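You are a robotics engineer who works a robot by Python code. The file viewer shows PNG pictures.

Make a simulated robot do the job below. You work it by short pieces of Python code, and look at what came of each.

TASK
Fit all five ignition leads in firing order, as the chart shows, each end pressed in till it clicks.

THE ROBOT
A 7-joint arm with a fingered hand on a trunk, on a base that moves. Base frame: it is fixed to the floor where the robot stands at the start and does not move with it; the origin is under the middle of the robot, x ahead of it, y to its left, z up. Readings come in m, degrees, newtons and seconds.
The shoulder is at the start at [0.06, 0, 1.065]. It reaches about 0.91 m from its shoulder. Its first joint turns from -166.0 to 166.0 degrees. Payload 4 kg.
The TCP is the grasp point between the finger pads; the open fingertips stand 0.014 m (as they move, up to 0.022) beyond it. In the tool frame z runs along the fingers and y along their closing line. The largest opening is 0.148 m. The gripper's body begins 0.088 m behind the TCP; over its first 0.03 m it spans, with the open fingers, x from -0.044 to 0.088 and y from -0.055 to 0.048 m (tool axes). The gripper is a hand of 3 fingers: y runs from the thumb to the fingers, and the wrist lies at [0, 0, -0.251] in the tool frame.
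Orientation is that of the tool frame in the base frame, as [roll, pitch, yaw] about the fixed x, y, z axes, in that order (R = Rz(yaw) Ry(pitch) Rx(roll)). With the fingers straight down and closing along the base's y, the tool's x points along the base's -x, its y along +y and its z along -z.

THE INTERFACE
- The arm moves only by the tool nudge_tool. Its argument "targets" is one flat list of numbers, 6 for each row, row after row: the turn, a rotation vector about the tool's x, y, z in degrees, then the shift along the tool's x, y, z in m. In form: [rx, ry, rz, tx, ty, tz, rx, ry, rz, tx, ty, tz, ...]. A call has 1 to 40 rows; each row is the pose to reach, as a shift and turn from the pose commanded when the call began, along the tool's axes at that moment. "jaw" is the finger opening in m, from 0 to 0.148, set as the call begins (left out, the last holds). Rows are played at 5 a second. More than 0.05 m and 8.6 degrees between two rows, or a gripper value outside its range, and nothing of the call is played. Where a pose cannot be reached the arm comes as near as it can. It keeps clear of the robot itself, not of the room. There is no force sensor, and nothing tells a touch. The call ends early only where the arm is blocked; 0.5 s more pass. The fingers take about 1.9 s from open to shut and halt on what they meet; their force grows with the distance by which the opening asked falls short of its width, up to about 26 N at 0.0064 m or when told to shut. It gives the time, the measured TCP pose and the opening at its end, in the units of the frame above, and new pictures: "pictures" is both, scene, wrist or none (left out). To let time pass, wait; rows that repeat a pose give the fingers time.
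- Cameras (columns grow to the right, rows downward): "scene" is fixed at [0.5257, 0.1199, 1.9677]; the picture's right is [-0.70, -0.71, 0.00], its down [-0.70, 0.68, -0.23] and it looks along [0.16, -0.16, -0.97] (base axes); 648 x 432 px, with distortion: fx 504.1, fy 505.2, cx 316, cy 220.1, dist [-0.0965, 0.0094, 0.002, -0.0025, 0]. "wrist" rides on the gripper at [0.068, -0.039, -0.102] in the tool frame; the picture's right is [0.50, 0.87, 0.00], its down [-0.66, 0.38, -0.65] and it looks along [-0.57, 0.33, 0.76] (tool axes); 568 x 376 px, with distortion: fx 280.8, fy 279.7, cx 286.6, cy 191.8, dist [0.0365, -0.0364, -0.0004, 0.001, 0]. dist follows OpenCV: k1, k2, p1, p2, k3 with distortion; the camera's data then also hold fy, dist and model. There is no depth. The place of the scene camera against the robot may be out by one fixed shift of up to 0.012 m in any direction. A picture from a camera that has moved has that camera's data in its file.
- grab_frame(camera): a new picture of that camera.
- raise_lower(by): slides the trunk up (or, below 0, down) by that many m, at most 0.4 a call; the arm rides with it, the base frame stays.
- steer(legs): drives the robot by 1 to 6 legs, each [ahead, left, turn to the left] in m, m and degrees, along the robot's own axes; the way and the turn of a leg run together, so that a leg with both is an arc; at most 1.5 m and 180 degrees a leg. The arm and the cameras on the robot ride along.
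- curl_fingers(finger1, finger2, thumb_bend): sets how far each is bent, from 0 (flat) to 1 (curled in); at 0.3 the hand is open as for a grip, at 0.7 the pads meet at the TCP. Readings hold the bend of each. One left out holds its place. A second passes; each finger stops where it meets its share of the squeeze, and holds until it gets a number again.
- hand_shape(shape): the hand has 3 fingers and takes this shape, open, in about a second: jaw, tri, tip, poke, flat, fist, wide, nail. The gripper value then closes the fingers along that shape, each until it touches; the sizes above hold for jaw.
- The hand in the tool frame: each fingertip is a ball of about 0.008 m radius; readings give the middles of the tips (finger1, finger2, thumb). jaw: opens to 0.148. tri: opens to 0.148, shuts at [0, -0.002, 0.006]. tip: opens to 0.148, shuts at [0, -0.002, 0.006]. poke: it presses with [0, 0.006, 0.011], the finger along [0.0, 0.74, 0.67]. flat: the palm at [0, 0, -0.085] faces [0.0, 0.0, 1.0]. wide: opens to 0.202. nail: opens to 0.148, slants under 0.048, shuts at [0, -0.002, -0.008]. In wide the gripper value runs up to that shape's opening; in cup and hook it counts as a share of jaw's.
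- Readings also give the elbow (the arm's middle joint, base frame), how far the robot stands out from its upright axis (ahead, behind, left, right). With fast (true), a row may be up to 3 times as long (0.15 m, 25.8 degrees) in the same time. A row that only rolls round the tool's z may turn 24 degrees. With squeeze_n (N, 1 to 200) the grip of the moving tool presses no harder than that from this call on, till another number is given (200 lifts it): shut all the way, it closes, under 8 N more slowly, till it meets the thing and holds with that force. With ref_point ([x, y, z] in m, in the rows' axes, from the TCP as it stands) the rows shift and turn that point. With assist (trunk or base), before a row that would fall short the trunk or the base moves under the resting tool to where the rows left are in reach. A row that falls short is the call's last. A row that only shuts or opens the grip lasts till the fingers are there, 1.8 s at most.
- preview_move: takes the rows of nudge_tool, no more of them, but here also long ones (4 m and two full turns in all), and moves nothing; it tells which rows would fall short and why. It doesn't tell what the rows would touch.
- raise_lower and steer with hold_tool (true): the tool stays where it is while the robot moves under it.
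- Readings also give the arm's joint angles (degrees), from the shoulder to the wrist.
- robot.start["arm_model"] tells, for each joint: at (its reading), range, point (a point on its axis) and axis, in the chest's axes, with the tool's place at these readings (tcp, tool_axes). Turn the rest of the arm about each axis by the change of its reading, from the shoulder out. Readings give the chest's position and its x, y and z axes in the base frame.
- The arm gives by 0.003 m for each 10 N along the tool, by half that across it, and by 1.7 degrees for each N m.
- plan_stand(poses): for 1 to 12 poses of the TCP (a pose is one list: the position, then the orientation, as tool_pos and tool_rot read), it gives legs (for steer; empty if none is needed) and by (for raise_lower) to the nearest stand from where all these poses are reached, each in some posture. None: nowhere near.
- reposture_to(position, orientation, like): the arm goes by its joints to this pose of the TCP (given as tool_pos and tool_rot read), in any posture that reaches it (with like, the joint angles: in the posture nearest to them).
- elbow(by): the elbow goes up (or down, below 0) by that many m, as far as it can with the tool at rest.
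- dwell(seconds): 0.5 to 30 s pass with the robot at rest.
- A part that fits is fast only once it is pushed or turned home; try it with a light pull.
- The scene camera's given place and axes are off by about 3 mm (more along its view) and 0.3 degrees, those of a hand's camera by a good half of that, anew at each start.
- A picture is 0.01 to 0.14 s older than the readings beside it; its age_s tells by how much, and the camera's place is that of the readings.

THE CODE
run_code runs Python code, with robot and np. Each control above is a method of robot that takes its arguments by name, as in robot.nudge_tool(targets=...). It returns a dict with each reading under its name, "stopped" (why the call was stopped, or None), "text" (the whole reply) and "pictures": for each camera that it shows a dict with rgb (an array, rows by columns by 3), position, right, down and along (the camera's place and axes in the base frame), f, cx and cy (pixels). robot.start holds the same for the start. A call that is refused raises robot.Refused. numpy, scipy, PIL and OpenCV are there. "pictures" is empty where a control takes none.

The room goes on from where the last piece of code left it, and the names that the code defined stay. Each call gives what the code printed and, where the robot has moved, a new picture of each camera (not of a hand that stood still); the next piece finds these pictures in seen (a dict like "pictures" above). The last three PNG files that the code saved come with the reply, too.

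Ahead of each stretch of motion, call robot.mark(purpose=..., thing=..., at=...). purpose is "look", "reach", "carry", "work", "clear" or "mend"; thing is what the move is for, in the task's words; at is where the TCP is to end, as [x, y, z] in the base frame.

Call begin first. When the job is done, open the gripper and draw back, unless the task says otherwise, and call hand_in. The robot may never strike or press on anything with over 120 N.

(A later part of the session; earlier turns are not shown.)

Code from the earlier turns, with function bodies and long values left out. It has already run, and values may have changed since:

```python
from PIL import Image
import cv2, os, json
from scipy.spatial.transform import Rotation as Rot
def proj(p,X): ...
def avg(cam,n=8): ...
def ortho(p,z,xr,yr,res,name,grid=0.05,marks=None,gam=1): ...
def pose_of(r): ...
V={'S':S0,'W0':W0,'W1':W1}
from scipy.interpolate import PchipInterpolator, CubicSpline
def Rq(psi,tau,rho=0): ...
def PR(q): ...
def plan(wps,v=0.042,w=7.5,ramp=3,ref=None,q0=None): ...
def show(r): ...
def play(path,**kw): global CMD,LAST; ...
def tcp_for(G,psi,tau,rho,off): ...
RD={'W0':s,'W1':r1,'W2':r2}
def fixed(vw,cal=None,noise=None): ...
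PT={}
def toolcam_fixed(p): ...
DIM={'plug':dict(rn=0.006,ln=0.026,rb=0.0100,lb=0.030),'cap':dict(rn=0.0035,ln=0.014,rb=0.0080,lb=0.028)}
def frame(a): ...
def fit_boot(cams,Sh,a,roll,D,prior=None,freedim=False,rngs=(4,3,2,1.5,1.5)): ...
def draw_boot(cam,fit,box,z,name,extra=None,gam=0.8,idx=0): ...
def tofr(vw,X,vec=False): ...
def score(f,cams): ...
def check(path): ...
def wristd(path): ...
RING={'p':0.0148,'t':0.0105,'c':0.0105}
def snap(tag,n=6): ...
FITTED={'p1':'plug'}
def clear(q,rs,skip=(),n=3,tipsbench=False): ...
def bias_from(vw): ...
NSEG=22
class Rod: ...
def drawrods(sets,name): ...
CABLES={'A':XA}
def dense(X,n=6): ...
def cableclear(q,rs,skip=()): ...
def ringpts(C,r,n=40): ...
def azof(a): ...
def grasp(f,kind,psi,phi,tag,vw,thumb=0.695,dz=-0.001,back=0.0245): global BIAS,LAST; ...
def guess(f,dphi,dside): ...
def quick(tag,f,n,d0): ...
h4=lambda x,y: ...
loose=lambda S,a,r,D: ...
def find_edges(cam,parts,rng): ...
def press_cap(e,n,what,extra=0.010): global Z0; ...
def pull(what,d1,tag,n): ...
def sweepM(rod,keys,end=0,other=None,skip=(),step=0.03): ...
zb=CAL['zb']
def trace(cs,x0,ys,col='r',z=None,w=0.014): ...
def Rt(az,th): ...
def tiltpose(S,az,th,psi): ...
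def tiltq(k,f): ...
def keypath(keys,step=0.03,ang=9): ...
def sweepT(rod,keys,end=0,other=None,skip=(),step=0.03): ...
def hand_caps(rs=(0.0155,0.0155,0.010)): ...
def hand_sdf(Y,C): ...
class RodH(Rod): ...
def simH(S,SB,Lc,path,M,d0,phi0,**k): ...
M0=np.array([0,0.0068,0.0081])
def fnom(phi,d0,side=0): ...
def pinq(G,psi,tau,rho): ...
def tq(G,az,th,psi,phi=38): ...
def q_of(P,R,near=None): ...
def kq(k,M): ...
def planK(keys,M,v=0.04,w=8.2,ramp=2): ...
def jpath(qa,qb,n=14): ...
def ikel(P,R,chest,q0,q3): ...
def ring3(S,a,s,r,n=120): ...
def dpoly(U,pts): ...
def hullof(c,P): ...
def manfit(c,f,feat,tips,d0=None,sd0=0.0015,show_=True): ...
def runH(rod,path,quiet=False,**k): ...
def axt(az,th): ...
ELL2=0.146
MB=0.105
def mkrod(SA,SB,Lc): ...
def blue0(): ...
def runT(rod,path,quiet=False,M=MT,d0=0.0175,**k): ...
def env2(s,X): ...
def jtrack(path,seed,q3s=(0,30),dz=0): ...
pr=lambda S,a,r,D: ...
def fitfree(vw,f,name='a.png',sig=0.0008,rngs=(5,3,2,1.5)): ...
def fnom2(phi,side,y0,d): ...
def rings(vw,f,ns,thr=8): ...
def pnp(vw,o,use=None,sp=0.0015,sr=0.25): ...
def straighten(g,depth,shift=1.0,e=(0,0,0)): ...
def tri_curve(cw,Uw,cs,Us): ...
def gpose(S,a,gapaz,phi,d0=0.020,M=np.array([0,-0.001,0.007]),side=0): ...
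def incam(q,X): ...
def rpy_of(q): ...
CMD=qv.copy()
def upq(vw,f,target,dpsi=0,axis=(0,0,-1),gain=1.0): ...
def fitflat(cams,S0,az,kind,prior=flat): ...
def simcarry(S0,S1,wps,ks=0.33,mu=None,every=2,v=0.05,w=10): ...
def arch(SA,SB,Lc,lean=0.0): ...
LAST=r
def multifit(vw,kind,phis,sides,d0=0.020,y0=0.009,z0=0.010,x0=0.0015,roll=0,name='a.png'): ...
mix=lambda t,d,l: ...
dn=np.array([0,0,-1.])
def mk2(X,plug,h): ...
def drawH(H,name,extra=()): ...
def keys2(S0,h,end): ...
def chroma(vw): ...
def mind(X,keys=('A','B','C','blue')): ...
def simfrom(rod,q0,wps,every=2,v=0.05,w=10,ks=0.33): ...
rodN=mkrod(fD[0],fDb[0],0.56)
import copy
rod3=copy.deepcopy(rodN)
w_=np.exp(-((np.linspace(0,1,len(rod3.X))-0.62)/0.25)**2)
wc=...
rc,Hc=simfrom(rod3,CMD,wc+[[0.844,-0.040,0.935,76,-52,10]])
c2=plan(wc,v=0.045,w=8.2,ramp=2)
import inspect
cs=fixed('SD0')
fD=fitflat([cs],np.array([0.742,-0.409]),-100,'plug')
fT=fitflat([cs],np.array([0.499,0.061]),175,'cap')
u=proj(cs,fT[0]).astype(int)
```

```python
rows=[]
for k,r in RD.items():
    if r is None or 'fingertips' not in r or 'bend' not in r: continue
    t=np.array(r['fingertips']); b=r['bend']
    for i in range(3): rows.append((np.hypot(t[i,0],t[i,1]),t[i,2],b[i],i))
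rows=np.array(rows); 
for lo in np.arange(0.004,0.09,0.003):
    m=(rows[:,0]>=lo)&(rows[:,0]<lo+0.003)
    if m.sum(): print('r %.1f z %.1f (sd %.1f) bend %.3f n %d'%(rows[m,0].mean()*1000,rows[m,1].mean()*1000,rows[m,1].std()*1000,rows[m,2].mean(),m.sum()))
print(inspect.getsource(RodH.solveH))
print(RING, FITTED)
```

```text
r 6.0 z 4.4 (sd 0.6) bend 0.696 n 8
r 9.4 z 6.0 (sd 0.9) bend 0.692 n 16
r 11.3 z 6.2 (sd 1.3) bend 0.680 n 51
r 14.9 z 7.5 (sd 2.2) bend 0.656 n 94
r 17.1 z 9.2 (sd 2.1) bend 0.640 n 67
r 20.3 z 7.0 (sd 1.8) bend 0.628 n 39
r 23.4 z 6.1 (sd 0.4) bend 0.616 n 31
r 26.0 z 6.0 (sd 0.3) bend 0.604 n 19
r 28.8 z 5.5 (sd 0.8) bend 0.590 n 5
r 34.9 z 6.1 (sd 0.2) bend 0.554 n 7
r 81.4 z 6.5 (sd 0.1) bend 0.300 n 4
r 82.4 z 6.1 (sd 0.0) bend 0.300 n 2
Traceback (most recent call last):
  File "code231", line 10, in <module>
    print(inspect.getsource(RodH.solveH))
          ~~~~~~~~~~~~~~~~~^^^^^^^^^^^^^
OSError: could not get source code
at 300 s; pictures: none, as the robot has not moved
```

```python
print(RING,FITTED)
def sideS(beta,d=0.017,kind='plug',rf=0.0105):
    """shoulder and axis in the tool frame for the cross grip"""
    a=np.array([-np.cos(np.radians(beta)),0,np.sin(np.radians(beta))]); G=np.array([0,rf/2-0.008-DIM[kind]['rb']*0.95,0.006]); return G+a*d,a,G
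def side_pick(f,beta,d=0.017,kind='plug',zlow=0.0086,rf=0.0105):
    S_,a_,G=sideS(beta,d,kind,rf); az=np.degrees(np.arctan2(f[1][1],f[1][0])); psi=(az+180+90)%360-90
    Gw=f[0]-f[1]*d; Gw[2]=zb+zlow+0.866*rf*np.sin(np.radians(beta)); return tcp_for(Gw,psi,0,beta,G)
def side_ins(Sw,psi,beta,d=0.017,kind='plug'):
    S_,a_,G=sideS(beta,d,kind); return tcp_for(Sw,psi,0,beta-90,S_)
for beta in(20,25,30,35):
    q=side_pick(fD,beta); print('beta',beta,np.round(q,3),clear(q,(0.0105,0.0105,0.04),n=4),cableclear(q,(0.0105,0.0105,0.04))[:1],wristd([q]))
    for psi in(-20,0,20,40,60):
        for dep in(0.014,):
            q=side_ins(PT['p4']+[0,0,0.0277-dep],psi,beta); print('    psi',psi,clear(q,(0.0105,0.0105,0.03),n=3),cableclear(q,(0.0105,0.0105,0.03))[:1],wristd([q]))
```

```text
{'p': 0.0148, 't': 0.0105, 'c': 0.0105} {'p1': 'plug', 't1': 'cap', 'p3': 'plug', 't3': 'cap', 'tc': 'cap', 'co': 'cap', 'p2': 'plug', 't2': 'cap'}
beta 20 [ 0.757 -0.388  0.819 79.997  0.    20.   ] [(2.4, 'plate', 'f10'), (3.2, 'bench', 'th0'), (24.4, 'coilb', 'f11'), (38.3, 'co', 'palm')] [(28.2, 'blue', 'wrist')] [0.58]
    psi -20 [(-1.2, 'cover', 'f21'), (25.5, 'boot p3', 'th1'), (27.6, 'head', 'f21')] [(29.0, 'C', 'th1')] [0.387]
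    psi 0 [(-3.4, 'cover', 'f21'), (27.0, 'head', 'f21'), (40.7, 'boot p3', 'th1')] [(46.9, 'C', 'th1')] [0.369]
    psi 20 [(-1.8, 'cover', 'f21'), (27.1, 'head', 'f21'), (49.9, 'dist', 'f21')] [(57.9, 'C', 'th0')] [0.397]
    psi 40 [(0.5, 'cover', 'f21'), (26.0, 'boot t2', 'palm'), (29.4, 'head', 'f21')] [(28.4, 'B', 'palm')] [0.461]
    psi 60 [(-14.7, 'boot t2', 'palm'), (0.7, 'cover', 'f21'), (12.5, 't2', 'palm')] [(-9.8, 'B', 'palm')] [0.542]
beta 25 [ 0.757 -0.387  0.819 79.997  0.    25.   ] [(1.7, 'plate', 'f10'), (3.9, 'bench', 'th0'), (25.0, 'coilb', 'f11'), (38.8, 'co', 'palm')] [(27.4, 'blue', 'wrist')] [0.575]
    psi -20 [(3.4, 'cover', 'f21'), (26.5, 'boot p3', 'th1'), (33.1, 'head', 'f21')] [(28.4, 'C', 'th1')] [0.392]
    psi 0 [(2.1, 'cover', 'f21'), (32.3, 'head', 'f21'), (40.7, 'boot p3', 'th1')] [(46.4, 'C', 'th1')] [0.375]
    psi 20 [(2.7, 'cover', 'f21'), (32.4, 'head', 'f21'), (50.8, 'boot p3', 'th0')] [(57.5, 'C', 'th0')] [0.403]
    psi 40 [(4.4, 'cover', 'f21'), (26.5, 'boot t2', 'palm'), (34.2, 'head', 'f21')] [(26.4, 'B', 'palm')] [0.464]
    psi 60 [(-11.0, 'boot t2', 'palm'), (4.7, 'cover', 'f21'), (21.5, 't2', 'palm')] [(-10.5, 'B', 'neck')] [0.541]
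beta 30 [ 0.757 -0.387  0.82  79.997  0.    30.   ] [(0.6, 'plate', 'f10'), (4.6, 'bench', 'th0'), (25.6, 'coilb', 'f11'), (39.7, 'co', 'palm')] [(26.4, 'blue', 'wrist')] [0.571]
    psi -20 [(7.3, 'cover', 'f21'), (27.7, 'boot p3', 'th1'), (38.2, 'head', 'f21')] [(27.8, 'C', 'th1')] [0.4]
    psi 0 [(6.7, 'cover', 'f21'), (37.7, 'head', 'f21'), (40.6, 'boot p3', 'th1')] [(45.7, 'C', 'th1')] [0.385]
    psi 20 [(7.3, 'cover', 'f21'), (37.8, 'head', 'f21'), (50.5, 'boot p3', 'th0')] [(56.9, 'B', 'palm')] [0.411]
    psi 40 [(7.9, 'cover', 'f21'), (28.6, 'boot t2', 'palm'), (36.3, 'dist', 'f21')] [(24.9, 'B', 'palm')] [0.468]
    psi 60 [(-3.0, 'boot t2', 'palm'), (7.9, 'cover', 'f21'), (26.1, 'boot tc', 'palm')] [(-13.0, 'B', 'neck')] [0.542]
beta 35 [ 0.757 -0.387  0.82  79.997  0.    35.   ] [(-0.6, 'plate', 'f10'), (5.2, 'bench', 'th0'), (26.0, 'coilb', 'f11'), (39.1, 'co', 'palm')] [(23.2, 'blue', 'wrist')] [0.568]
    psi -20 [(10.9, 'cover', 'f20'), (28.6, 'boot p3', 'th1'), (42.4, 'head', 'f20')] [(27.1, 'C', 'th1')] [0.411]
    psi 0 [(10.9, 'cover', 'f20'), (40.5, 'boot p3', 'th1'), (42.4, 'head', 'f20')] [(45.0, 'C', 'th1')] [0.397]
    psi 20 [(10.9, 'cover', 'f20'), (42.4, 'head', 'f20'), (50.2, 'boot p3', 'th0')] [(53.0, 'B', 'palm')] [0.421]
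    psi 40 [(10.9, 'cover', 'f20'), (31.6, 'boot t2', 'palm'), (38.8, 'dist', 'f21')] [(23.2, 'B', 'palm')] [0.475]
    psi 60 [(7.2, 'boot t2', 'palm'), (10.9, 'cover', 'f20'), (30.8, 'boot tc', 'palm')] [(-15.5, 'B', 'neck')] [0.544]
at 300 s; pictures: none, as the robot has not moved
```

```python
import copy
def trace2(cs,pts,w=0.012,z=None):
    z=zb+0.0035 if z is None else z; P=np.array(pts,float); u=np.r_[0,np.cumsum(np.linalg.norm(np.diff(P,axis=0),axis=1))]; f=PchipInterpolator(u,P); uu=np.arange(0,u[-1],0.01); C=f(uu); T=f(uu,1); T/=np.linalg.norm(T,axis=1)[:,None]
    img=cs['rgb'].astype(np.float32); out=[]
    for c,t in zip(C,T):
        s_=np.linspace(-w,w,49); X=c+np.outer(s_,[-t[1],t[0]]); uv=proj(cs,np.c_[X,np.full(49,z)]).astype(np.float32); col=cv2.remap(img,uv[None,:,0],uv[None,:,1],cv2.INTER_LINEAR)[0]
        s=col[:,0]-1.3*col[:,1]; s=np.maximum(s-(s.max()+s.min())/2,0); out.append([*((X*s[:,None]).sum(0)/s.sum()),z])
    return np.array(out)
tr=trace2(cs,[(0.748,-0.36),(0.762,-0.25),(0.757,-0.16),(0.758,-0.08),(0.72,-0.025),(0.67,0.027),(0.60,0.045),(0.55,0.054)])
Pl=np.vstack([fD[0],tr,fT[0]]); ul=np.r_[0,np.cumsum(np.linalg.norm(np.diff(Pl,axis=0),axis=1))]; print('length',ul[-1])
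LD=ul[-1]-0.084
l_=np.r_[0,np.cumsum(np.r_[0.042,np.full(NSEG,LD/NSEG),0.042])]; XD=np.array([np.interp(l_,ul,Pl[:,i]) for i in range(3)]).T
def newrod(X,mu=0.5):
    r=Rod(LD,ELL2,X.copy()); r.m[-2:]+=MB-0.06; r.m[:2]+=MB-0.06; r.mu=mu; return r
def endpose(q,S_,a_):
    P,R=PR(q); return P+R@S_,R@a_,R[:,1]
def handd(q,X,rs,skipn=2,end=0):
    P,R=PR(q); Y=dense(X[1:] if end==0 else X[:-1]); Y=(Y-P)@R; C=hand_caps(rs); D,_=hand_sdf(Y,C); names=[c[3] for c in C]+['palm']; j=np.unravel_index(D.argmin(),D.shape); return int(round(D.min()*1000)),names[j[1]]
def simside(rod,path,S_,a_,end=0,other=None,every=2,skip=('cover',),rs=(0.0105,0.0105,0.03)):
    rod=copy.deepcopy(rod); H=[]
    for i,q in enumerate(path):
        p=endpose(q,S_,a_); rod.solve(*((p,other) if end==0 else (other,p)),skip=skip); H.append(rod.X.copy())
        T=rod.T; a,b=(T[0],T[1]) if end==0 else (-T[-1],-T[-2]); kap=(b-a*(a@b))/rod.vor[0]; e=np.cross(p[2],p[1]); X=rod.X
        if i%every==0 or i==len(path)-1:
            tl=X[-1]-X[-2]
            print(i,np.round(q[:3],3),np.round(q[3:]),'k fwd %.0f fing %.0f caz %.0f'%(kap@e,kap@p[2],np.degrees(np.arctan2(kap[1],kap[0]))),'hand',handd(q,X,rs,end=end),('tail %s h %.0f'%(np.round(X[-1],3),np.degrees(np.arctan2(tl[1],tl[0])))) if other is None else 'twist %.0f'%np.degrees(rod.th),min(mind(X).items(),key=lambda t:t[1]))
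    return rod,H
BET=30; S_,a_,G_=sideS(BET)
qp=side_pick(fD,BET); qh=side_ins(PT['p4']+[0,0,0.0277+0.012],25,BET); print(qp,qh)
wps=[qp+[-0.002,0.004,0.03,0,0,-6],tcp_for([0.735,-0.31,0.90],66,0,0,G_),tcp_for([0.745,-0.18,0.95],48,0,-32,G_),tcp_for([0.79,-0.085,0.965],32,0,-52,G_),qh]
pa=plan(wps,q0=qp,v=0.03,w=8,ramp=1)
rodD,H=simside(newrod(XD),pa,S_,a_,skip=())
drawH(H,'a.png')
```

```text
length 0.6422426007103155
[ 0.7567 -0.387   0.8196 79.9968  0.     30.    ] [  0.8577  -0.0571   0.9567  25.       0.     -60.    ]
0 [ 0.755 -0.383  0.848] [80.  0. 24.] k fwd 7 fing -1 caz 130 hand (12, 'f11') tail [0.794 0.239 0.803] h 88 ('B', 104)
2 [ 0.749 -0.352  0.885] [74.  0. 11.] k fwd 10 fing -1 caz 85 hand (12, 'f11') tail [0.794 0.239 0.803] h 88 ('B', 66)
4 [ 0.746 -0.31   0.909] [65.  0. -2.] k fwd 11 fing -1 caz 73 hand (12, 'f11') tail [0.794 0.242 0.803] h 87 ('B', 35)
6 [ 0.748 -0.261  0.933] [ 58.   0. -15.] k fwd 12 fing -2 caz 71 hand (12, 'f11') tail [0.794 0.255 0.803] h 87 ('B', 38)
8 [ 0.751 -0.207  0.951] [ 50.   0. -28.] k fwd 13 fing -3 caz 64 hand (12, 'f11') tail [0.792 0.27  0.803] h 87 ('B', 49)
10 [ 0.762 -0.153  0.962] [ 42.   0. -40.] k fwd 12 fing -4 caz 62 hand (12, 'f11') tail [0.791 0.282 0.803] h 87 ('C', 54)
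12 [ 0.788 -0.103  0.969] [ 33.   0. -51.] k fwd 10 fing -6 caz 65 hand (12, 'f11') tail [0.787 0.298 0.803] h 88 ('C', 22)
14 [ 0.832 -0.068  0.963] [ 27.   0. -58.] k fwd -9 fing -14 caz 149 hand (12, 'f11') tail [0.798 0.31  0.802] h 68 ('A', 76)
15 [ 0.858 -0.057  0.957] [ 25.   0. -60.] k fwd -12 fing -13 caz 158 hand (12, 'f11') tail [0.799 0.31  0.802] h 63 ('C', 66)
at 300 s; pictures: a.png
```

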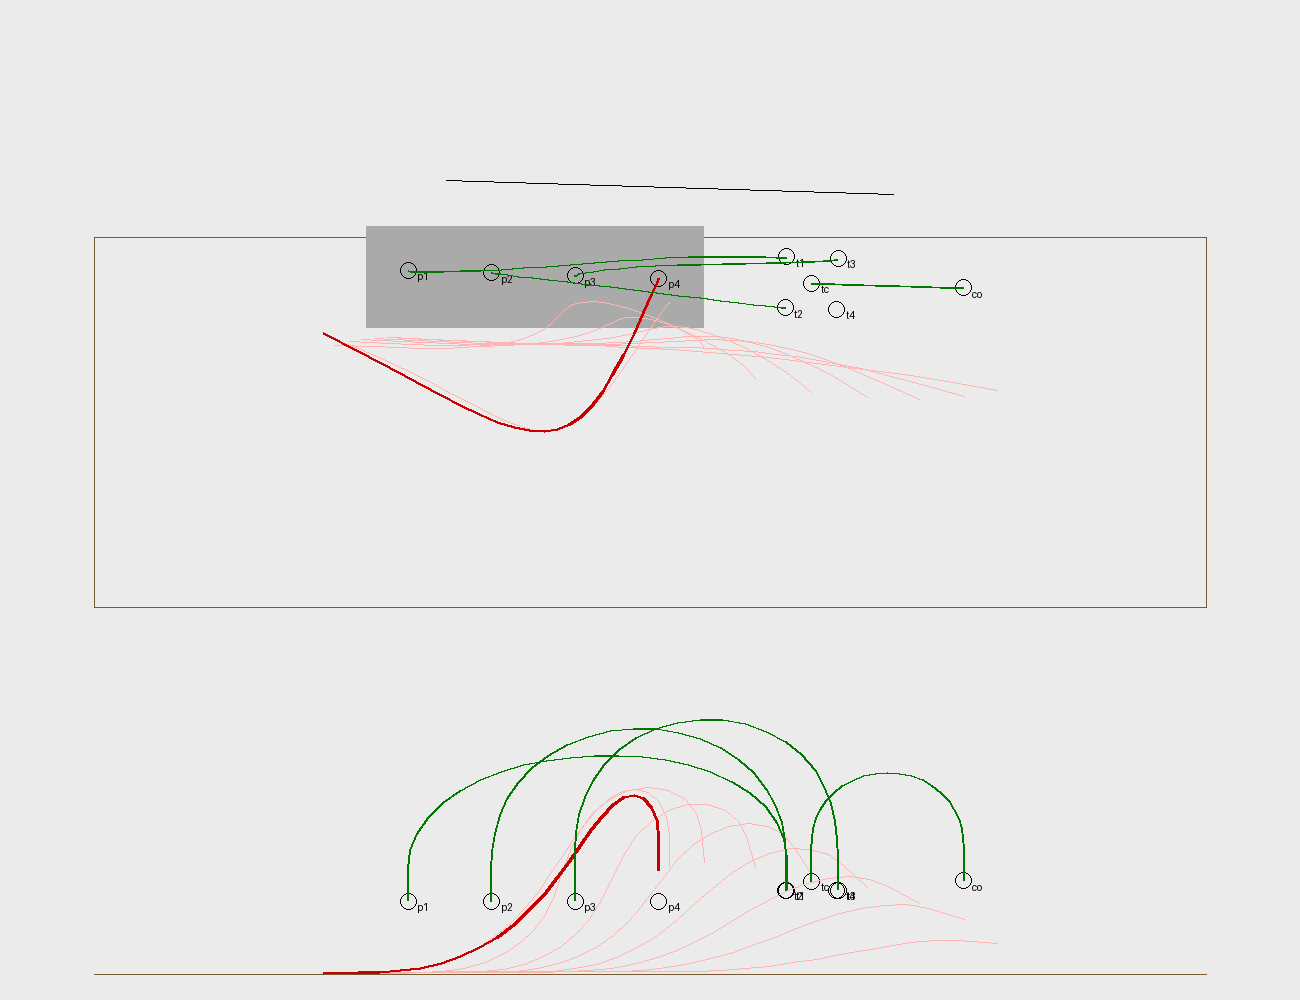

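```python
def handd(q,X,rs,end=0):
    P,R=PR(q); Y=dense(X[2:] if end==0 else X[:-2]); Y=(Y-P)@R; C=hand_caps(rs); D,_=hand_sdf(Y,C); names=[c[3] for c in C]+['palm']; m=D.min(0); o=np.argsort(m)[:2]; return [(int(round(m[j]*1000)),names[j]) for j in o]
RS=(0.0105,0.0105,0.03)
rodS=copy.deepcopy(rodD); rodS.solve((PT['p4']+[0,0,0.010],dn,None),None,skip=('cover',)); rodS2=copy.deepcopy(rodS); rodS2.solve((PT['p4'],dn,None),None,skip=('cover',))
for beta in(30,45,52,60):
    for psi in(20,30,40,48):
        q=side_ins(PT['p4']+[0,0,0.010],psi,beta); q2=side_ins(PT['p4'],psi,beta)
        print(beta,psi,'cable D',handd(q,rodS.X,RS),'| home',clear(q2,RS,n=2),cableclear(q,RS)[:1])
hov=qp+[-0.004,0.002,0.034,0,0,0]
p0=plan([np.array([0.70,-0.355,0.925,100,-7,16]),hov],v=0.045,w=8)
print([ (clear(q,(0.01,0.01,0.045),n=1)[0],cableclear(q,(0.01,0.01,0.045))[0]) for q in p0])
qh=side_ins(PT['p4']+[0,0,0.0277+0.012],38,BET)
wps=[qp+[-0.002,0.004,0.03,0,0,-6],tcp_for([0.725,-0.31,0.90],68,0,0,G_),tcp_for([0.735,-0.18,0.95],52,0,-32,G_),tcp_for([0.785,-0.075,0.965],42,0,-52,G_),qh]
pa=plan(wps,q0=qp,v=0.04,w=8,ramp=2)
jtrack(list(p0)+[qp]+list(pa),LAST['joint_angles'] if 'joint_angles' in LAST else [83.7,27.8,52.8,104.6,-7.5,53.0,-68.9],q3s=(50,20,-10))
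print([ (clear(q,RS,n=1)[0],cableclear(q,RS)[0]) for q in pa])
```

```text
30 20 cable D [(17, 'cam'), (19, 'f11')] | home [(-6.4, 'cover', 'f21'), (24.2, 'head', 'f21')] [(57.2, 'C', 'th0')]
30 30 cable D [(20, 'f11'), (22, 'cam')] | home [(-5.8, 'cover', 'f21'), (24.8, 'head', 'f21')] [(42.3, 'B', 'palm')]
30 40 cable D [(20, 'f11'), (30, 'cam')] | home [(-5.8, 'cover', 'f21'), (25.1, 'head', 'f21')] [(25.8, 'B', 'palm')]
30 48 cable D [(21, 'f11'), (31, 'f12')] | home [(-5.8, 'cover', 'f21'), (12.1, 'boot t2', 'palm')] [(13.2, 'B', 'palm')]
45 20 cable D [(12, 'palm'), (15, 'th3')] | home [(0.6, 'cover', 'f20'), (32.1, 'head', 'f20')] [(40.1, 'C', 'cam')]
45 30 cable D [(20, 'f11'), (21, 'palm')] | home [(0.6, 'cover', 'f20'), (32.1, 'head', 'f20')] [(33.0, 'B', 'palm')]
45 40 cable D [(20, 'f11'), (27, 'th2')] | home [(0.6, 'cover', 'f20'), (32.1, 'head', 'f20')] [(18.9, 'B', 'neck')]
45 48 cable D [(20, 'f11'), (29, 'f12')] | home [(0.6, 'cover', 'f20'), (25.0, 'boot t2', 'palm')] [(3.9, 'B', 'neck')]
52 20 cable D [(5, 'th3'), (6, 'palm')] | home [(1.6, 'cover', 'f20'), (33.1, 'head', 'f20')] [(24.7, 'C', 'cam')]
52 30 cable D [(13, 'th2'), (13, 'th3')] | home [(1.6, 'cover', 'f20'), (33.1, 'head', 'f20')] [(26.9, 'B', 'neck')]
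52 40 cable D [(19, 'th2'), (21, 'palm')] | home [(1.6, 'cover', 'f20'), (33.1, 'head', 'f20')] [(11.6, 'B', 'neck')]
52 48 cable D [(21, 'f11'), (22, 'th2')] | home [(1.6, 'cover', 'f20'), (33.1, 'head', 'f20')] [(-1.8, 'B', 'neck')]
60 20 cable D [(-5, 'th3'), (-4, 'th2')] | home [(2.9, 'cover', 'f20'), (34.4, 'head', 'f20')] [(9.9, 'C', 'cam')]
60 30 cable D [(3, 'th2'), (3, 'th3')] | home [(2.9, 'cover', 'f20'), (34.4, 'head', 'f20')] [(12.4, 'B', 'neck')]
60 40 cable D [(8, 'th2'), (11, 'th3')] | home [(2.9, 'cover', 'f20'), (34.4, 'head', 'f20')] [(-0.9, 'B', 'neck')]
60 48 cable D [(12, 'th2'), (16, 'th3')] | home [(2.9, 'cover', 'f20'), (34.4, 'head', 'f20')] [(-12.3, 'B', 'neck')]
[((148.9, 'bench', 'th0'), (169.0, 'blue', 'f21')), ((143.8, 'bench', 'th0'), (158.8, 'blue', 'f21')), ((134.3, 'bench', 'th0'), (143.9, 'blue', 'f21')), ((123.1, 'bench', 'th0'), (129.5, 'blue', 'f21')), ((110.5, 'bench', 'th0'), (115.6, 'blue', 'f21')), ((96.1, 'coilb', 'f20'), (102.4, 'blue', 'f21')), ((76.7, 'coilb', 'f11'), (90.7, 'blue', 'f21')), ((53.1, 'coilb', 'f11'), (67.8, 'blue', 'wrist')), ((37.7, 'coilb', 'f11'), (39.9, 'blue', 'wrist')), ((30.1, 'coilb', 'f11'), (26.5, 'blue', 'wrist'))]
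q3 50 max q4 111.0 err 0.0 
 q1 [81. 76. 69. 59. 51. 49. 52. 55. 59. 63. 67. 64. 56.] 
 q5 [ -7. -23. -48. -68. -78. -83. -66. -48. -31. -13.   9.  39.  65.] 
 q6 [51. 45. 47. 59. 72. 74. 72. 70. 65. 56. 42. 28. 19.] 
 q7 [-68. -44. -11.  14.  26.  29.  19.  18.  18.  16.   7. -11. -34.]
q3 20 max q4 111.0 err 0.0 
 q1 [59. 54. 48. 41. 35. 34. 37. 40. 42. 45. 46. 41. 34.] 
 q5 [ 11.  -0. -23. -45. -54. -58. -41. -23.  -6.  13.  35.  63.  86.] 
 q6 [51. 42. 38. 45. 57. 58. 59. 61. 61. 56. 48. 40. 37.] 
 q7 [-83. -62. -28.   3.  19.  23.   8.   4.   2.  -2. -12. -28. -43.]
q3 -10 max q4 111.0 err 0.0 
 q1 [34. 30. 24. 19. 16. 16. 20. 22. 23. 24. 22. 17. 11.] 
 q5 [ 24.  17.   1. -18. -28. -29. -13.   2.  17.  32.  51.  75.  96.] 
 q6 [54. 44. 36. 38. 47. 47. 52. 59. 62. 61. 56. 51. 51.] 
 q7 [-93. -76. -47. -15.   4.   9.  -7. -11. -13. -16. -23. -34. -43.]
[((17.7, 'plate', 'f10'), (25.1, 'blue', 'wrist')), ((34.0, 'coilb', 'f11'), (41.3, 'blue', 'wrist')), ((47.6, 'coilb', 'f11'), (55.4, 'blue', 'neck')), ((63.6, 't4', 'f11'), (65.4, 'blue', 'neck')), ((60.8, 't4', 'f11'), (72.8, 'blue', 'palm')), ((60.4, 't4', 'f11'), (74.8, 'blue', 'palm')), ((58.8, 't4', 'f10'), (73.2, 'blue', 'f11')), ((61.0, 't4', 'f10'), (60.6, 'B', 'f11')), ((55.6, 'boot t2', 'f10'), (49.6, 'B', 'f11')), ((52.0, 'boot t2', 'f10'), (41.9, 'B', 'f11')), ((56.4, 'boot t2', 'f20'), (36.0, 'B', 'f11')), ((55.6, 'boot t2', 'f21'), (38.1, 'B', 'f11')), ((46.8, 'boot t2', 'f21'), (39.0, 'B', 'f12')), ((38.9, 'cover', 'f21'), (27.9, 'B', 'palm')), ((33.7, 'cover', 'f21'), (20.1, 'B', 'palm'))]
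at 300 s; pictures: none, as the robot has not moved
```

```python
def side_pick(f,beta,d=0.0175,kind='plug',zlow=0.0086,rf=0.0098,roll=5.5,gap=0.0015,near=80):
    a=np.array([f[1][0],f[1][1],0]); a/=np.linalg.norm(a); az=np.degrees(np.arctan2(a[1],a[0]))
    R=Rq(az+180,0,beta); c=R[:,1].copy(); R=Rot.from_rotvec(np.cross(c,[0,0,1.])*np.radians(roll)).as_matrix()@R
    F1=np.array([0.866*rf,rf/2,0.006]); Fm=np.array([0,rf/2,0.006])
    W=f[0]-a*d+c*(0.008+DIM[kind]['rb']*0.924+gap); P=W-R@Fm; P[2]=zb+zlow-(R@F1)[2]
    return q_of(P,R,near)
BET=27; S_,a_,G_=sideS(BET,0.0175)
qp=side_pick(fD,BET); P,R=PR(qp)
print(qp,[np.round((P+R@np.array(t))[2]-zb,4) for t in([0.0085,0.0049,0.006],[-0.0085,0.0049,0.006],[0,-0.031,0.006],[0,-0.043,0.006])],clear(qp,(0.0098,0.0098,0.043),n=4))
hov=qp+[0.001,0.001,0.033,0,0,0]
p0=plan([np.array([0.695,-0.355,0.925,102,-9,15]),hov],v=0.045,w=8)
pv=check(p0)
robot.mark(purpose='mend',thing='plug end of lead 4',at=list(qp[:3]))
LAST=robot.curl_fingers(finger1=0.69,finger2=0.69,thumb_bend=0.51); show(LAST)
r=play(p0); snap('W120',6); print(LAST['fingertips'])
f=fitflat([fixed('W120')],fD[0],-100,'plug'); u=proj(fixed('W120'),f[0]).astype(int); draw_boot(fixed('W120'),f,(u[0]-70,u[1]-70,u[0]+70,u[1]+60),7,'a.png'); print(bias_from('W120'))
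```

```text
[ 0.7578 -0.387   0.8185 77.201  -6.1679 26.8657] [np.float64(0.0086), np.float64(0.0163), np.float64(0.009), np.float64(0.0078)] [(-0.8, 'bench', 'th0'), (0.9, 'plate', 'f10'), (26.2, 'coilb', 'f11'), (41.5, 'co', 'f11')]
10 every row is in reach
t 300.9 stopped None pos [ 0.6241 -0.3015  0.9801] err mm [-0.9 -1.5  0.1] rot err [-0.15  0.52  0.  ] open 0.0333 bend [0.69, 0.69, 0.51] 
 tips [[0.009, 0.0047, 0.0061], [-0.0087, 0.0054, 0.006], [-0.0001, -0.0432, 0.0049]] 
 q [83.8, 27.9, 52.9, 104.5, -7.5, 53.1, -69.0] chest [0.1901, -0.0506, 1.0645]
t 303.4 stopped None pos [ 0.7588 -0.3866  0.851 ] err mm [-0.  -0.6 -0.5] rot err [-0.39  0.24  0.12] open 0.0334 bend [0.69, 0.69, 0.51] 
 tips [[0.009, 0.0047, 0.0061], [-0.0087, 0.0054, 0.006], [-0.0001, -0.0432, 0.0049]] 
 q [26.2, 50.3, 4.6, 79.7, -41.9, 46.2, 16.2] chest [0.1902, -0.0505, 1.0645]
[[0.009, 0.0047, 0.0061], [-0.0087, 0.0054, 0.006], [-0.0001, -0.0432, 0.0049]]
plug score 75 [ 0.7407 -0.4047  0.8112] az -100.1 slope -0.1 roll -1
[-0.0005 -0.0011  0.0003]
at 303 s; pictures: scene, wrist, a.png
```

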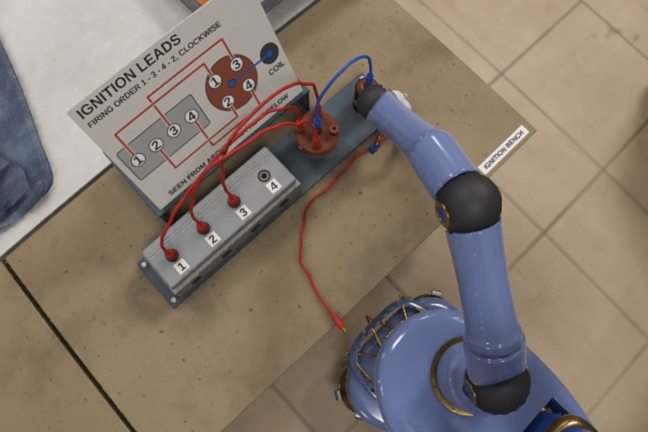

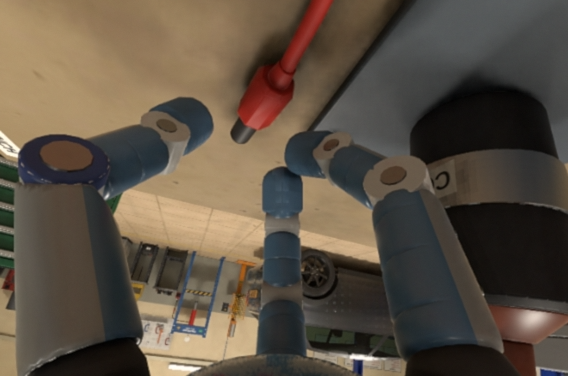

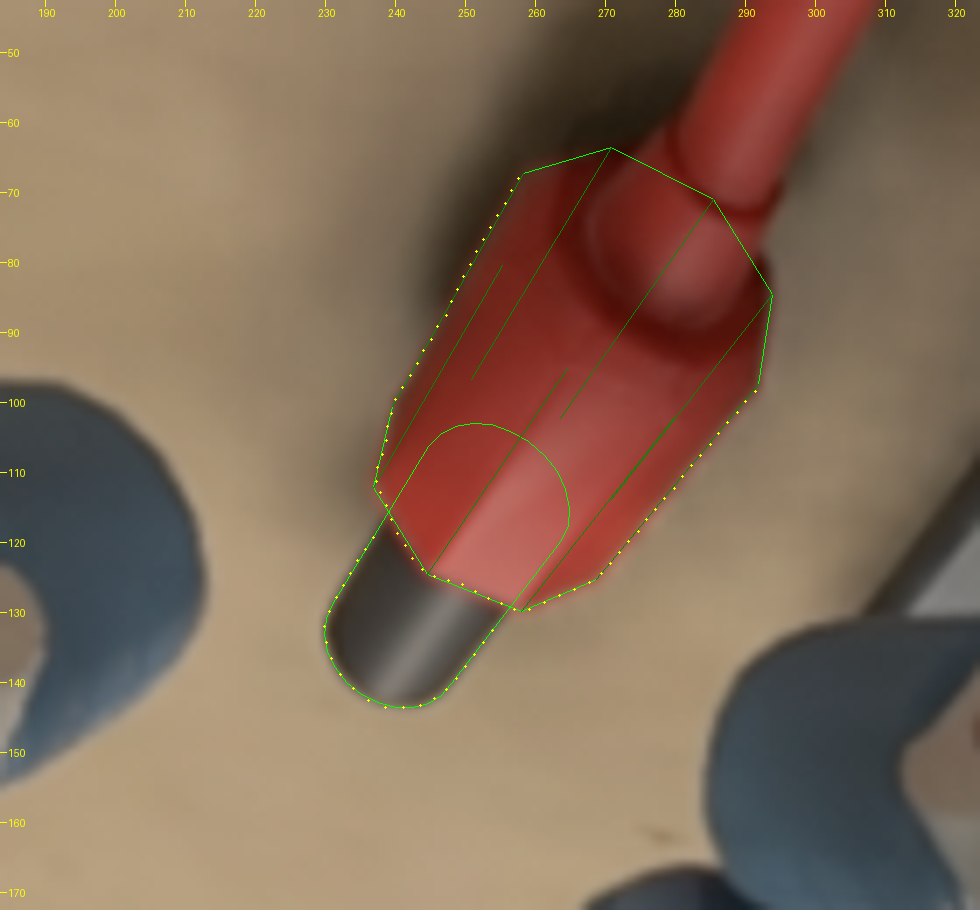

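```python
def fitside(vw,f0,name='a.png',rolls=(0,),rngs=(5,3,2,1.5),box=(200,75,360,215),tries=((0,0),)):
    c=toolcam_fixed(V[vw]); t=np.array(RD[vw]['fingertips']); D0=f0[3]; rr=0.008+D0['rb']*0.93
    def pr(S,a,r,D):
        d=t-S; p=np.linalg.norm(d-np.outer(d@a,a),axis=1); return list((p-rr)/0.0012)
    best=None; G=(t[0]+t[1])/4+t[2]/2
    for db,dy in tries:
        Rr=Rot.from_euler('yz',[db,dy],degrees=True).as_matrix()
        for ro in rolls:
            try: f=fit_boot([c],G+Rr@(f0[0]-G),Rr@f0[1],f0[2]+ro,D0,prior=pr,rngs=rngs)
            except Exception as e: continue
            sc=score(f,[c])
            if best is None or sc>best[0]: best=(sc,f)
    sc,f=best; S,a=f[:2]; d=S-t; al=d@a; pp=np.linalg.norm(d-np.outer(al,a),axis=1); e=np.cross([0,1.,0],a); e/=np.linalg.norm(e)
    print(vw,'score %.0f beta %.1f yaw %.1f roll %.0f'%(sc,np.degrees(np.arctan2(a[2],-a[0])),np.degrees(np.arcsin(a[1])),f[2]),'behind shoulder',np.round(al*1000,1),'radial',np.round(pp*1000,1),'outward',np.round(d@e*1000,1),'S',S,'sd',np.round(f[5][:5],2))
    if name: draw_boot(c,f,box,7,name,gam=0.6)
    return f
def world2hand(vw,fw):
    R=pose_of(RD[vw])[1]; a=R.T@fw[1]; _,e1,e2=frame(fw[1]); u=R.T@(e1*np.cos(np.radians(fw[2]))+e2*np.sin(np.radians(fw[2]))); _,h1,h2=frame(a)
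    ro=(np.degrees(np.arctan2(u@h2,u@h1))+22.5)%45-22.5
    return (tofr(vw,fw[0]),a,ro,fw[3])
fD=f; BIAS=bias_from('W120')
qp=side_pick(fD,BET,zlow=0.0089,roll=4.5); qp[:3]-=BIAS
robot.mark(purpose='reach',thing='plug end of lead 4',at=list(qp[:3]))
r=play(plan([qp+[-0.0005,0,0.012,0,0,0],qp],v=0.016,ramp=2))
LAST=robot.curl_fingers(thumb_bend=0.70); show(LAST); snap('W121',4)
f0=world2hand('W121',fD); f0=(f0[0]+[0,0.0012,0],*f0[1:])
fh=fitside('W121',f0,tries=((0,0),(0,-4),(0,4)))
```

```text
t 304.5 stopped None pos [ 0.7579 -0.3881  0.8184] err mm [-0.3 -2.  -0.3] rot err [0.12 0.02 0.15] open 0.0333 bend [0.69, 0.69, 0.51] 
 tips [[0.009, 0.0047, 0.0061], [-0.0087, 0.0054, 0.006], [-0.0001, -0.0432, 0.0049]] 
 q [25.8, 54.1, 3.7, 78.6, -42.2, 44.3, 17.2] chest [0.1893, -0.0503, 1.0647]
t 305.3 stopped None pos [ 0.7568 -0.3871  0.8199] err mm [-1.4 -1.   1.2] rot err [0.12 0.02 0.15] open 0.0212 bend [0.69, 0.69, 0.6] 
 tips [[0.009, 0.0047, 0.0061], [-0.0087, 0.0054, 0.006], [0.0003, -0.0315, 0.0076]] 
 q [25.8, 54.0, 3.8, 78.5, -42.2, 44.5, 17.1] chest [0.1892, -0.0503, 1.0646]
W121 score 54 beta 27.5 yaw -0.2 roll -4 behind shoulder [24.1  8.4 15.6] radial [18.5 20.2 17.8] outward [-1.9  6.4  0.8] S [-0.0132 -0.0137  0.0155] sd [0.53 0.12 0.63 0.16 0.09]
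at 305 s; pictures: scene, wrist, a.png
```

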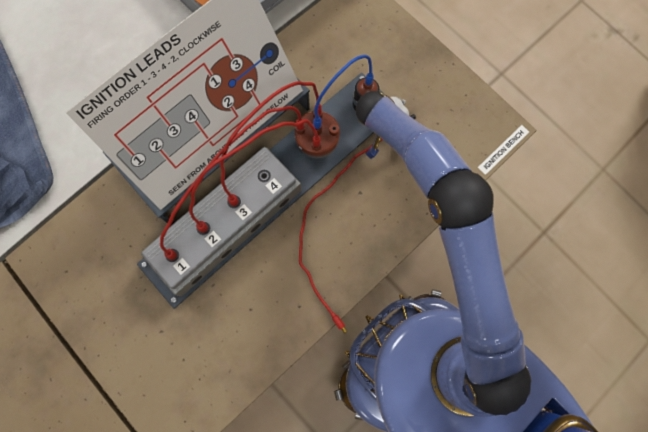

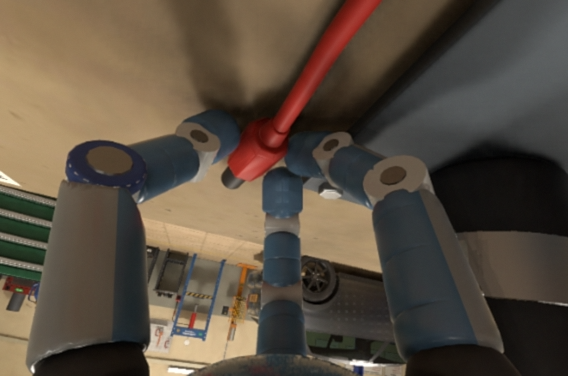

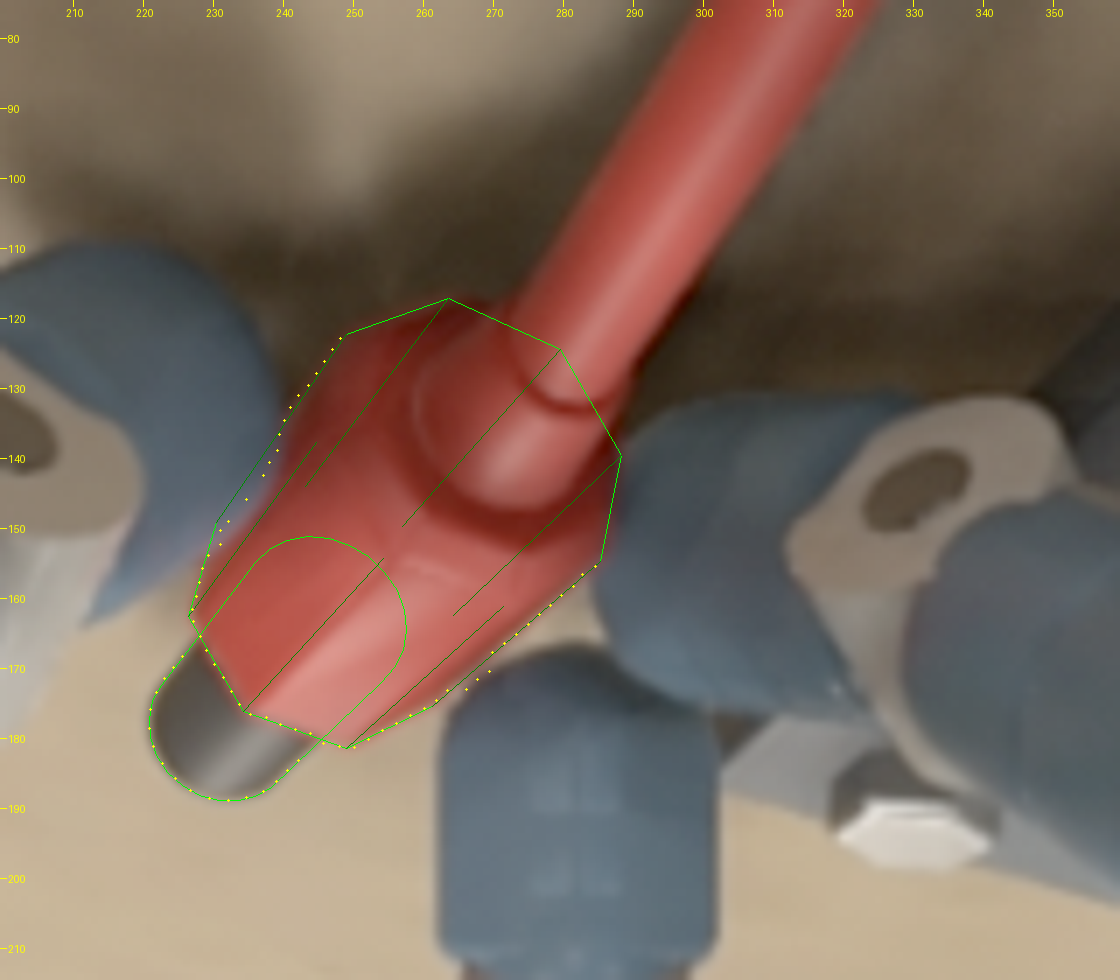

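```python
q2=side_pick(fD,BET,zlow=0.0089,roll=0.0,gap=0.0); q2[:3]-=BIAS
r=play([(qp+q2)/2,q2,q2]); snap('W122',4)
fh=fitside('W122',fh,tries=((0,0),(0,-4),(0,4)))
```

```text
t 306.4 stopped None pos [ 0.7561 -0.3878  0.8208] err mm [-1.  -1.9  1.7] rot err [0.13 0.16 0.29] open 0.0176 bend [0.68, 0.69, 0.63] 
 tips [[0.0092, 0.0055, 0.0073], [-0.0088, 0.0055, 0.0057], [0.0002, -0.0255, 0.0089]] 
 q [25.9, 56.6, 5.1, 73.1, -40.4, 51.5, 12.6] chest [0.1891, -0.0503, 1.0646]
W122 score 45 beta 27.2 yaw 0.4 roll -6 behind shoulder [27.4 12.1 18.9] radial [15.8 18.  15.4] outward [-0.8  8.8  1.9] S [-0.0157 -0.0101  0.0192] sd [0.74 0.21 0.9  0.18 0.12]
at 306 s; pictures: scene, wrist, a.png
```

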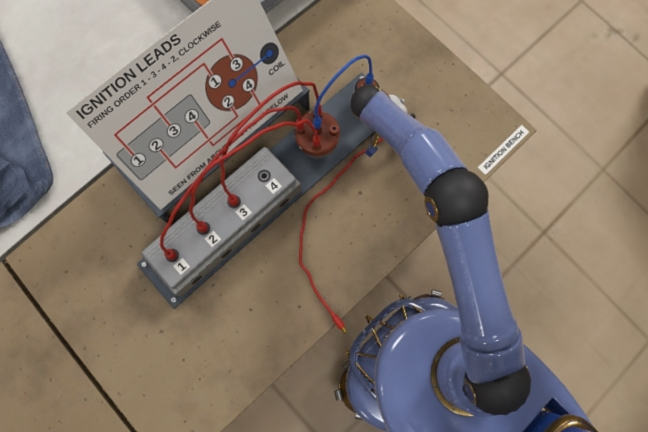

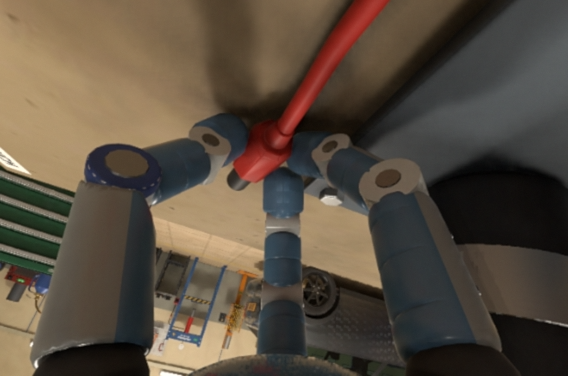

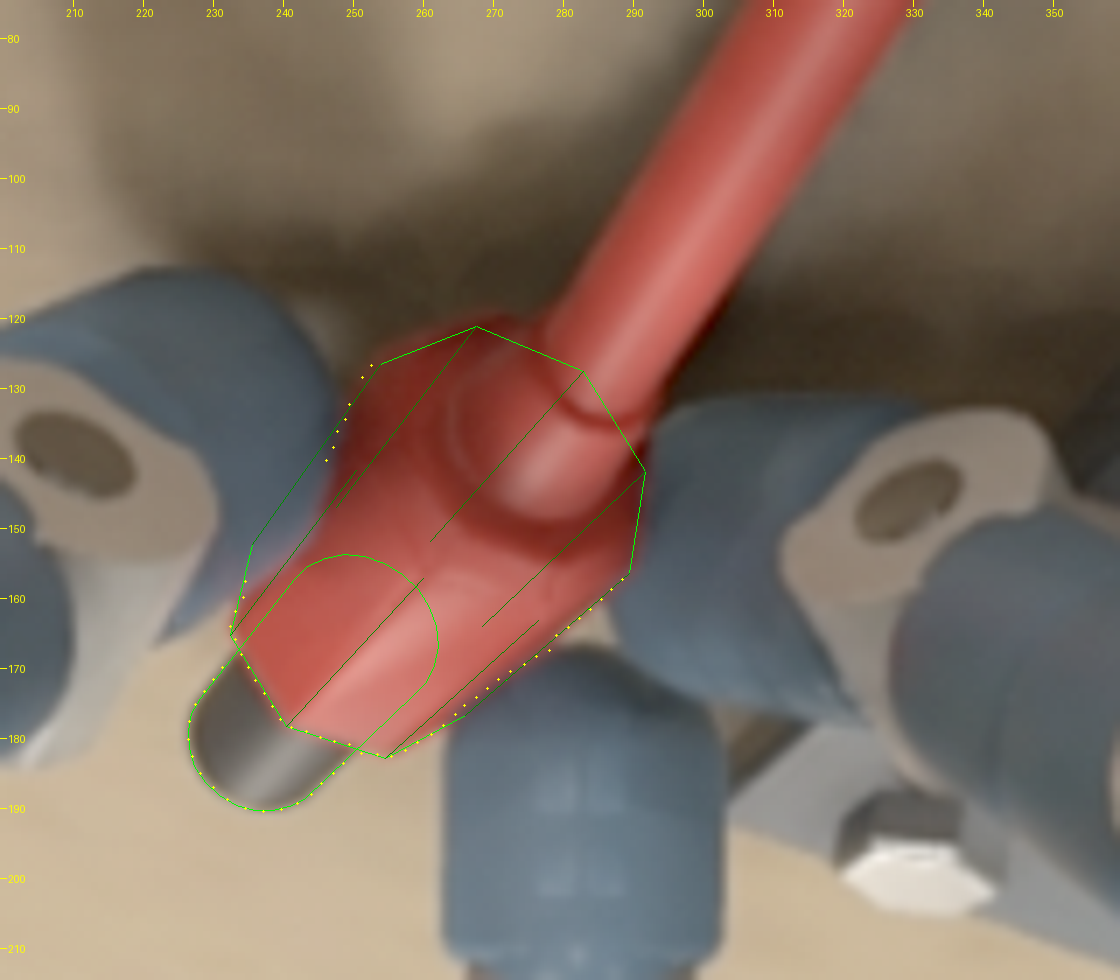

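```python
G_=np.array([0,-0.0105,0.0075])
w1=[CMD+[-0.003,0.003,0.028,0,0,-5],tcp_for([0.725,-0.31,0.895],68,0,-2,G_),tcp_for([0.735,-0.185,0.945],52,0,-34,G_)]
pa=plan(w1,v=0.04,w=8,ramp=2)
qh=side_ins(PT['p4']+[0,0,0.0277+0.012],34,27)
robot.mark(purpose='carry',thing='plug end of lead 4',at=list(qh[:3]))
r=play(pa); snap('W123',3)
fh=fitside('W123',(np.array([-0.0137,-0.0108,0.0163]),*fh[1:]),tries=((0,0),(0,-5),(0,5),(-6,0),(6,0)))
```

```text
t 308.9 stopped None pos [ 0.7394 -0.1947  0.9515] err mm [-1.3  0.1  0.3] rot err [-0.34  0.05 -0.11] open 0.0169 bend [0.7, 0.69, 0.63] 
 tips [[0.0065, 0.0032, 0.006], [-0.0087, 0.0026, 0.0053], [0.0003, -0.0263, 0.0099]] 
 q [60.6, 36.4, 39.1, 98.3, 15.4, 46.7, -0.6] chest [0.19, -0.0513, 1.0636]
W123 score 48 beta 20.6 yaw 1.2 roll 0 behind shoulder [26.7 12.7 20.2] radial [15.7 17.2 14.5] outward [3.5 9.5 2. ] S [-0.0176 -0.0115  0.0188] sd [0.66 0.17 0.78 0.19 0.1 ]
at 309 s; pictures: scene, wrist, a.png
```

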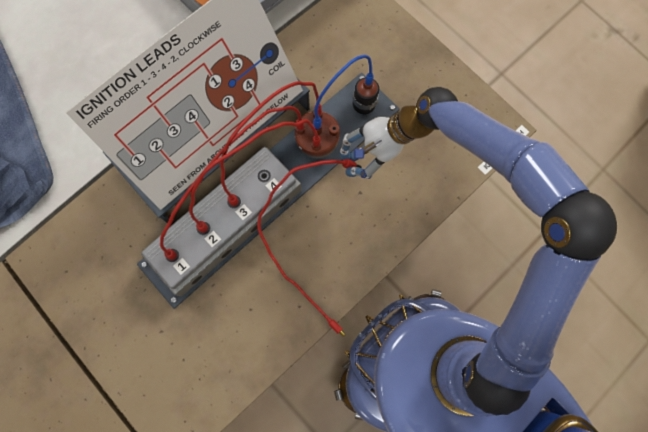

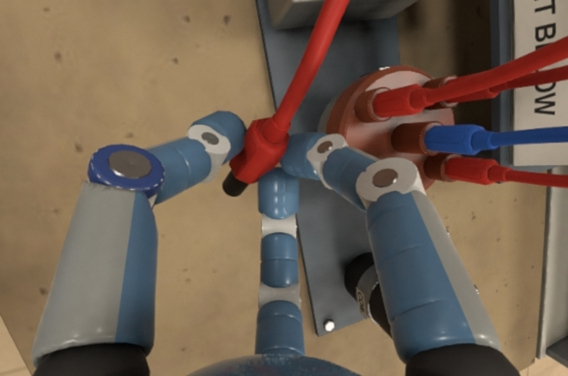

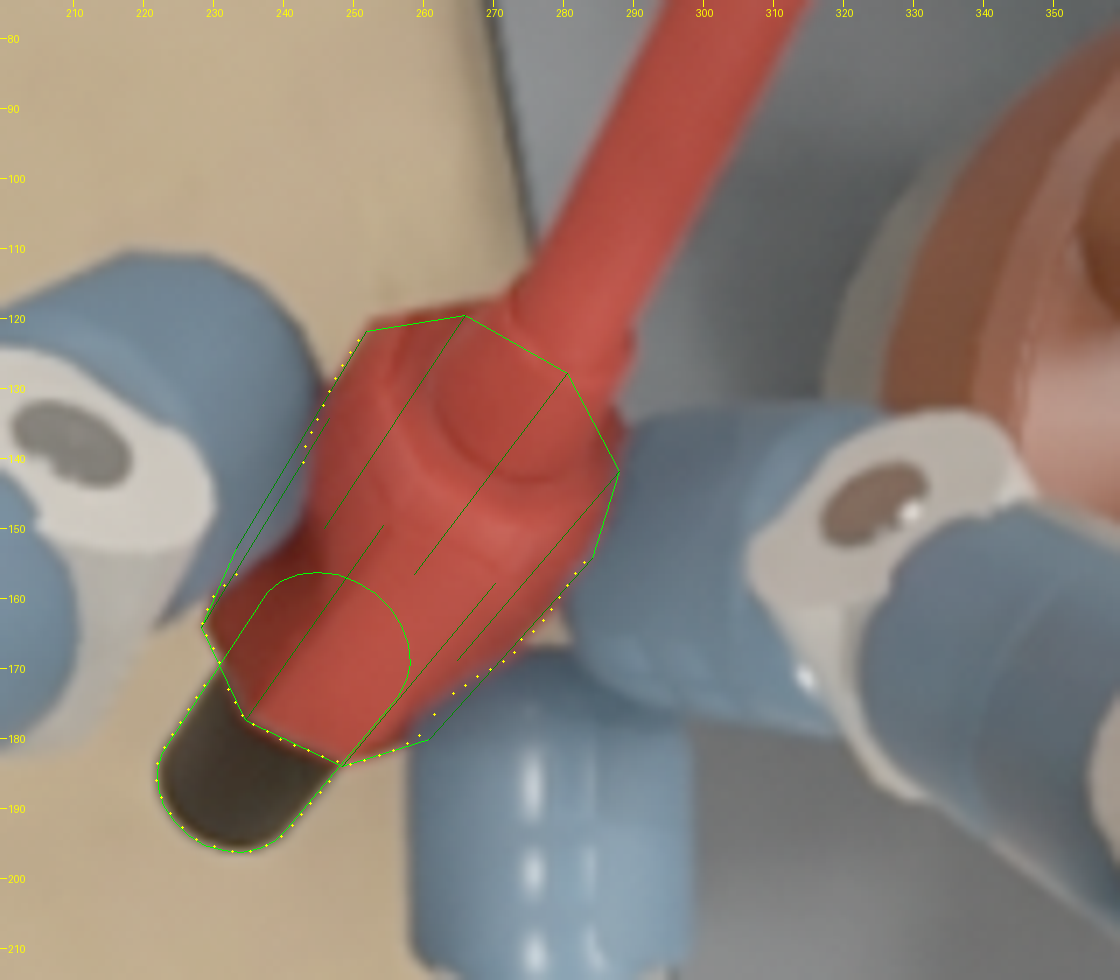

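```python
r_=robot.grab_frame(camera='wrist'); print(r_['text'][:600]); V['W124']=r_['pictures']['wrist']; RD['W124']=LAST
f2_=fitside('W124',fh,name='a.png')
A=V['W123']['rgb'].astype(float);B=V['W124']['rgb'].astype(float)
Image.fromarray(np.clip(128+3*(B-A),0,255).astype(np.uint8)[60:240,180:380]).resize((1000,900),Image.BICUBIC).save('b.png')
```

```text
taken
W124 score 48 beta 20.5 yaw 1.3 roll 0 behind shoulder [27.1 13.2 20.6] radial [15.7 17.3 14.6] outward [3.8 9.7 2.3] S [-0.0179 -0.0114  0.0191] sd [0.66 0.17 0.79 0.19 0.1 ]
at 309 s; pictures: a.png, b.png
```

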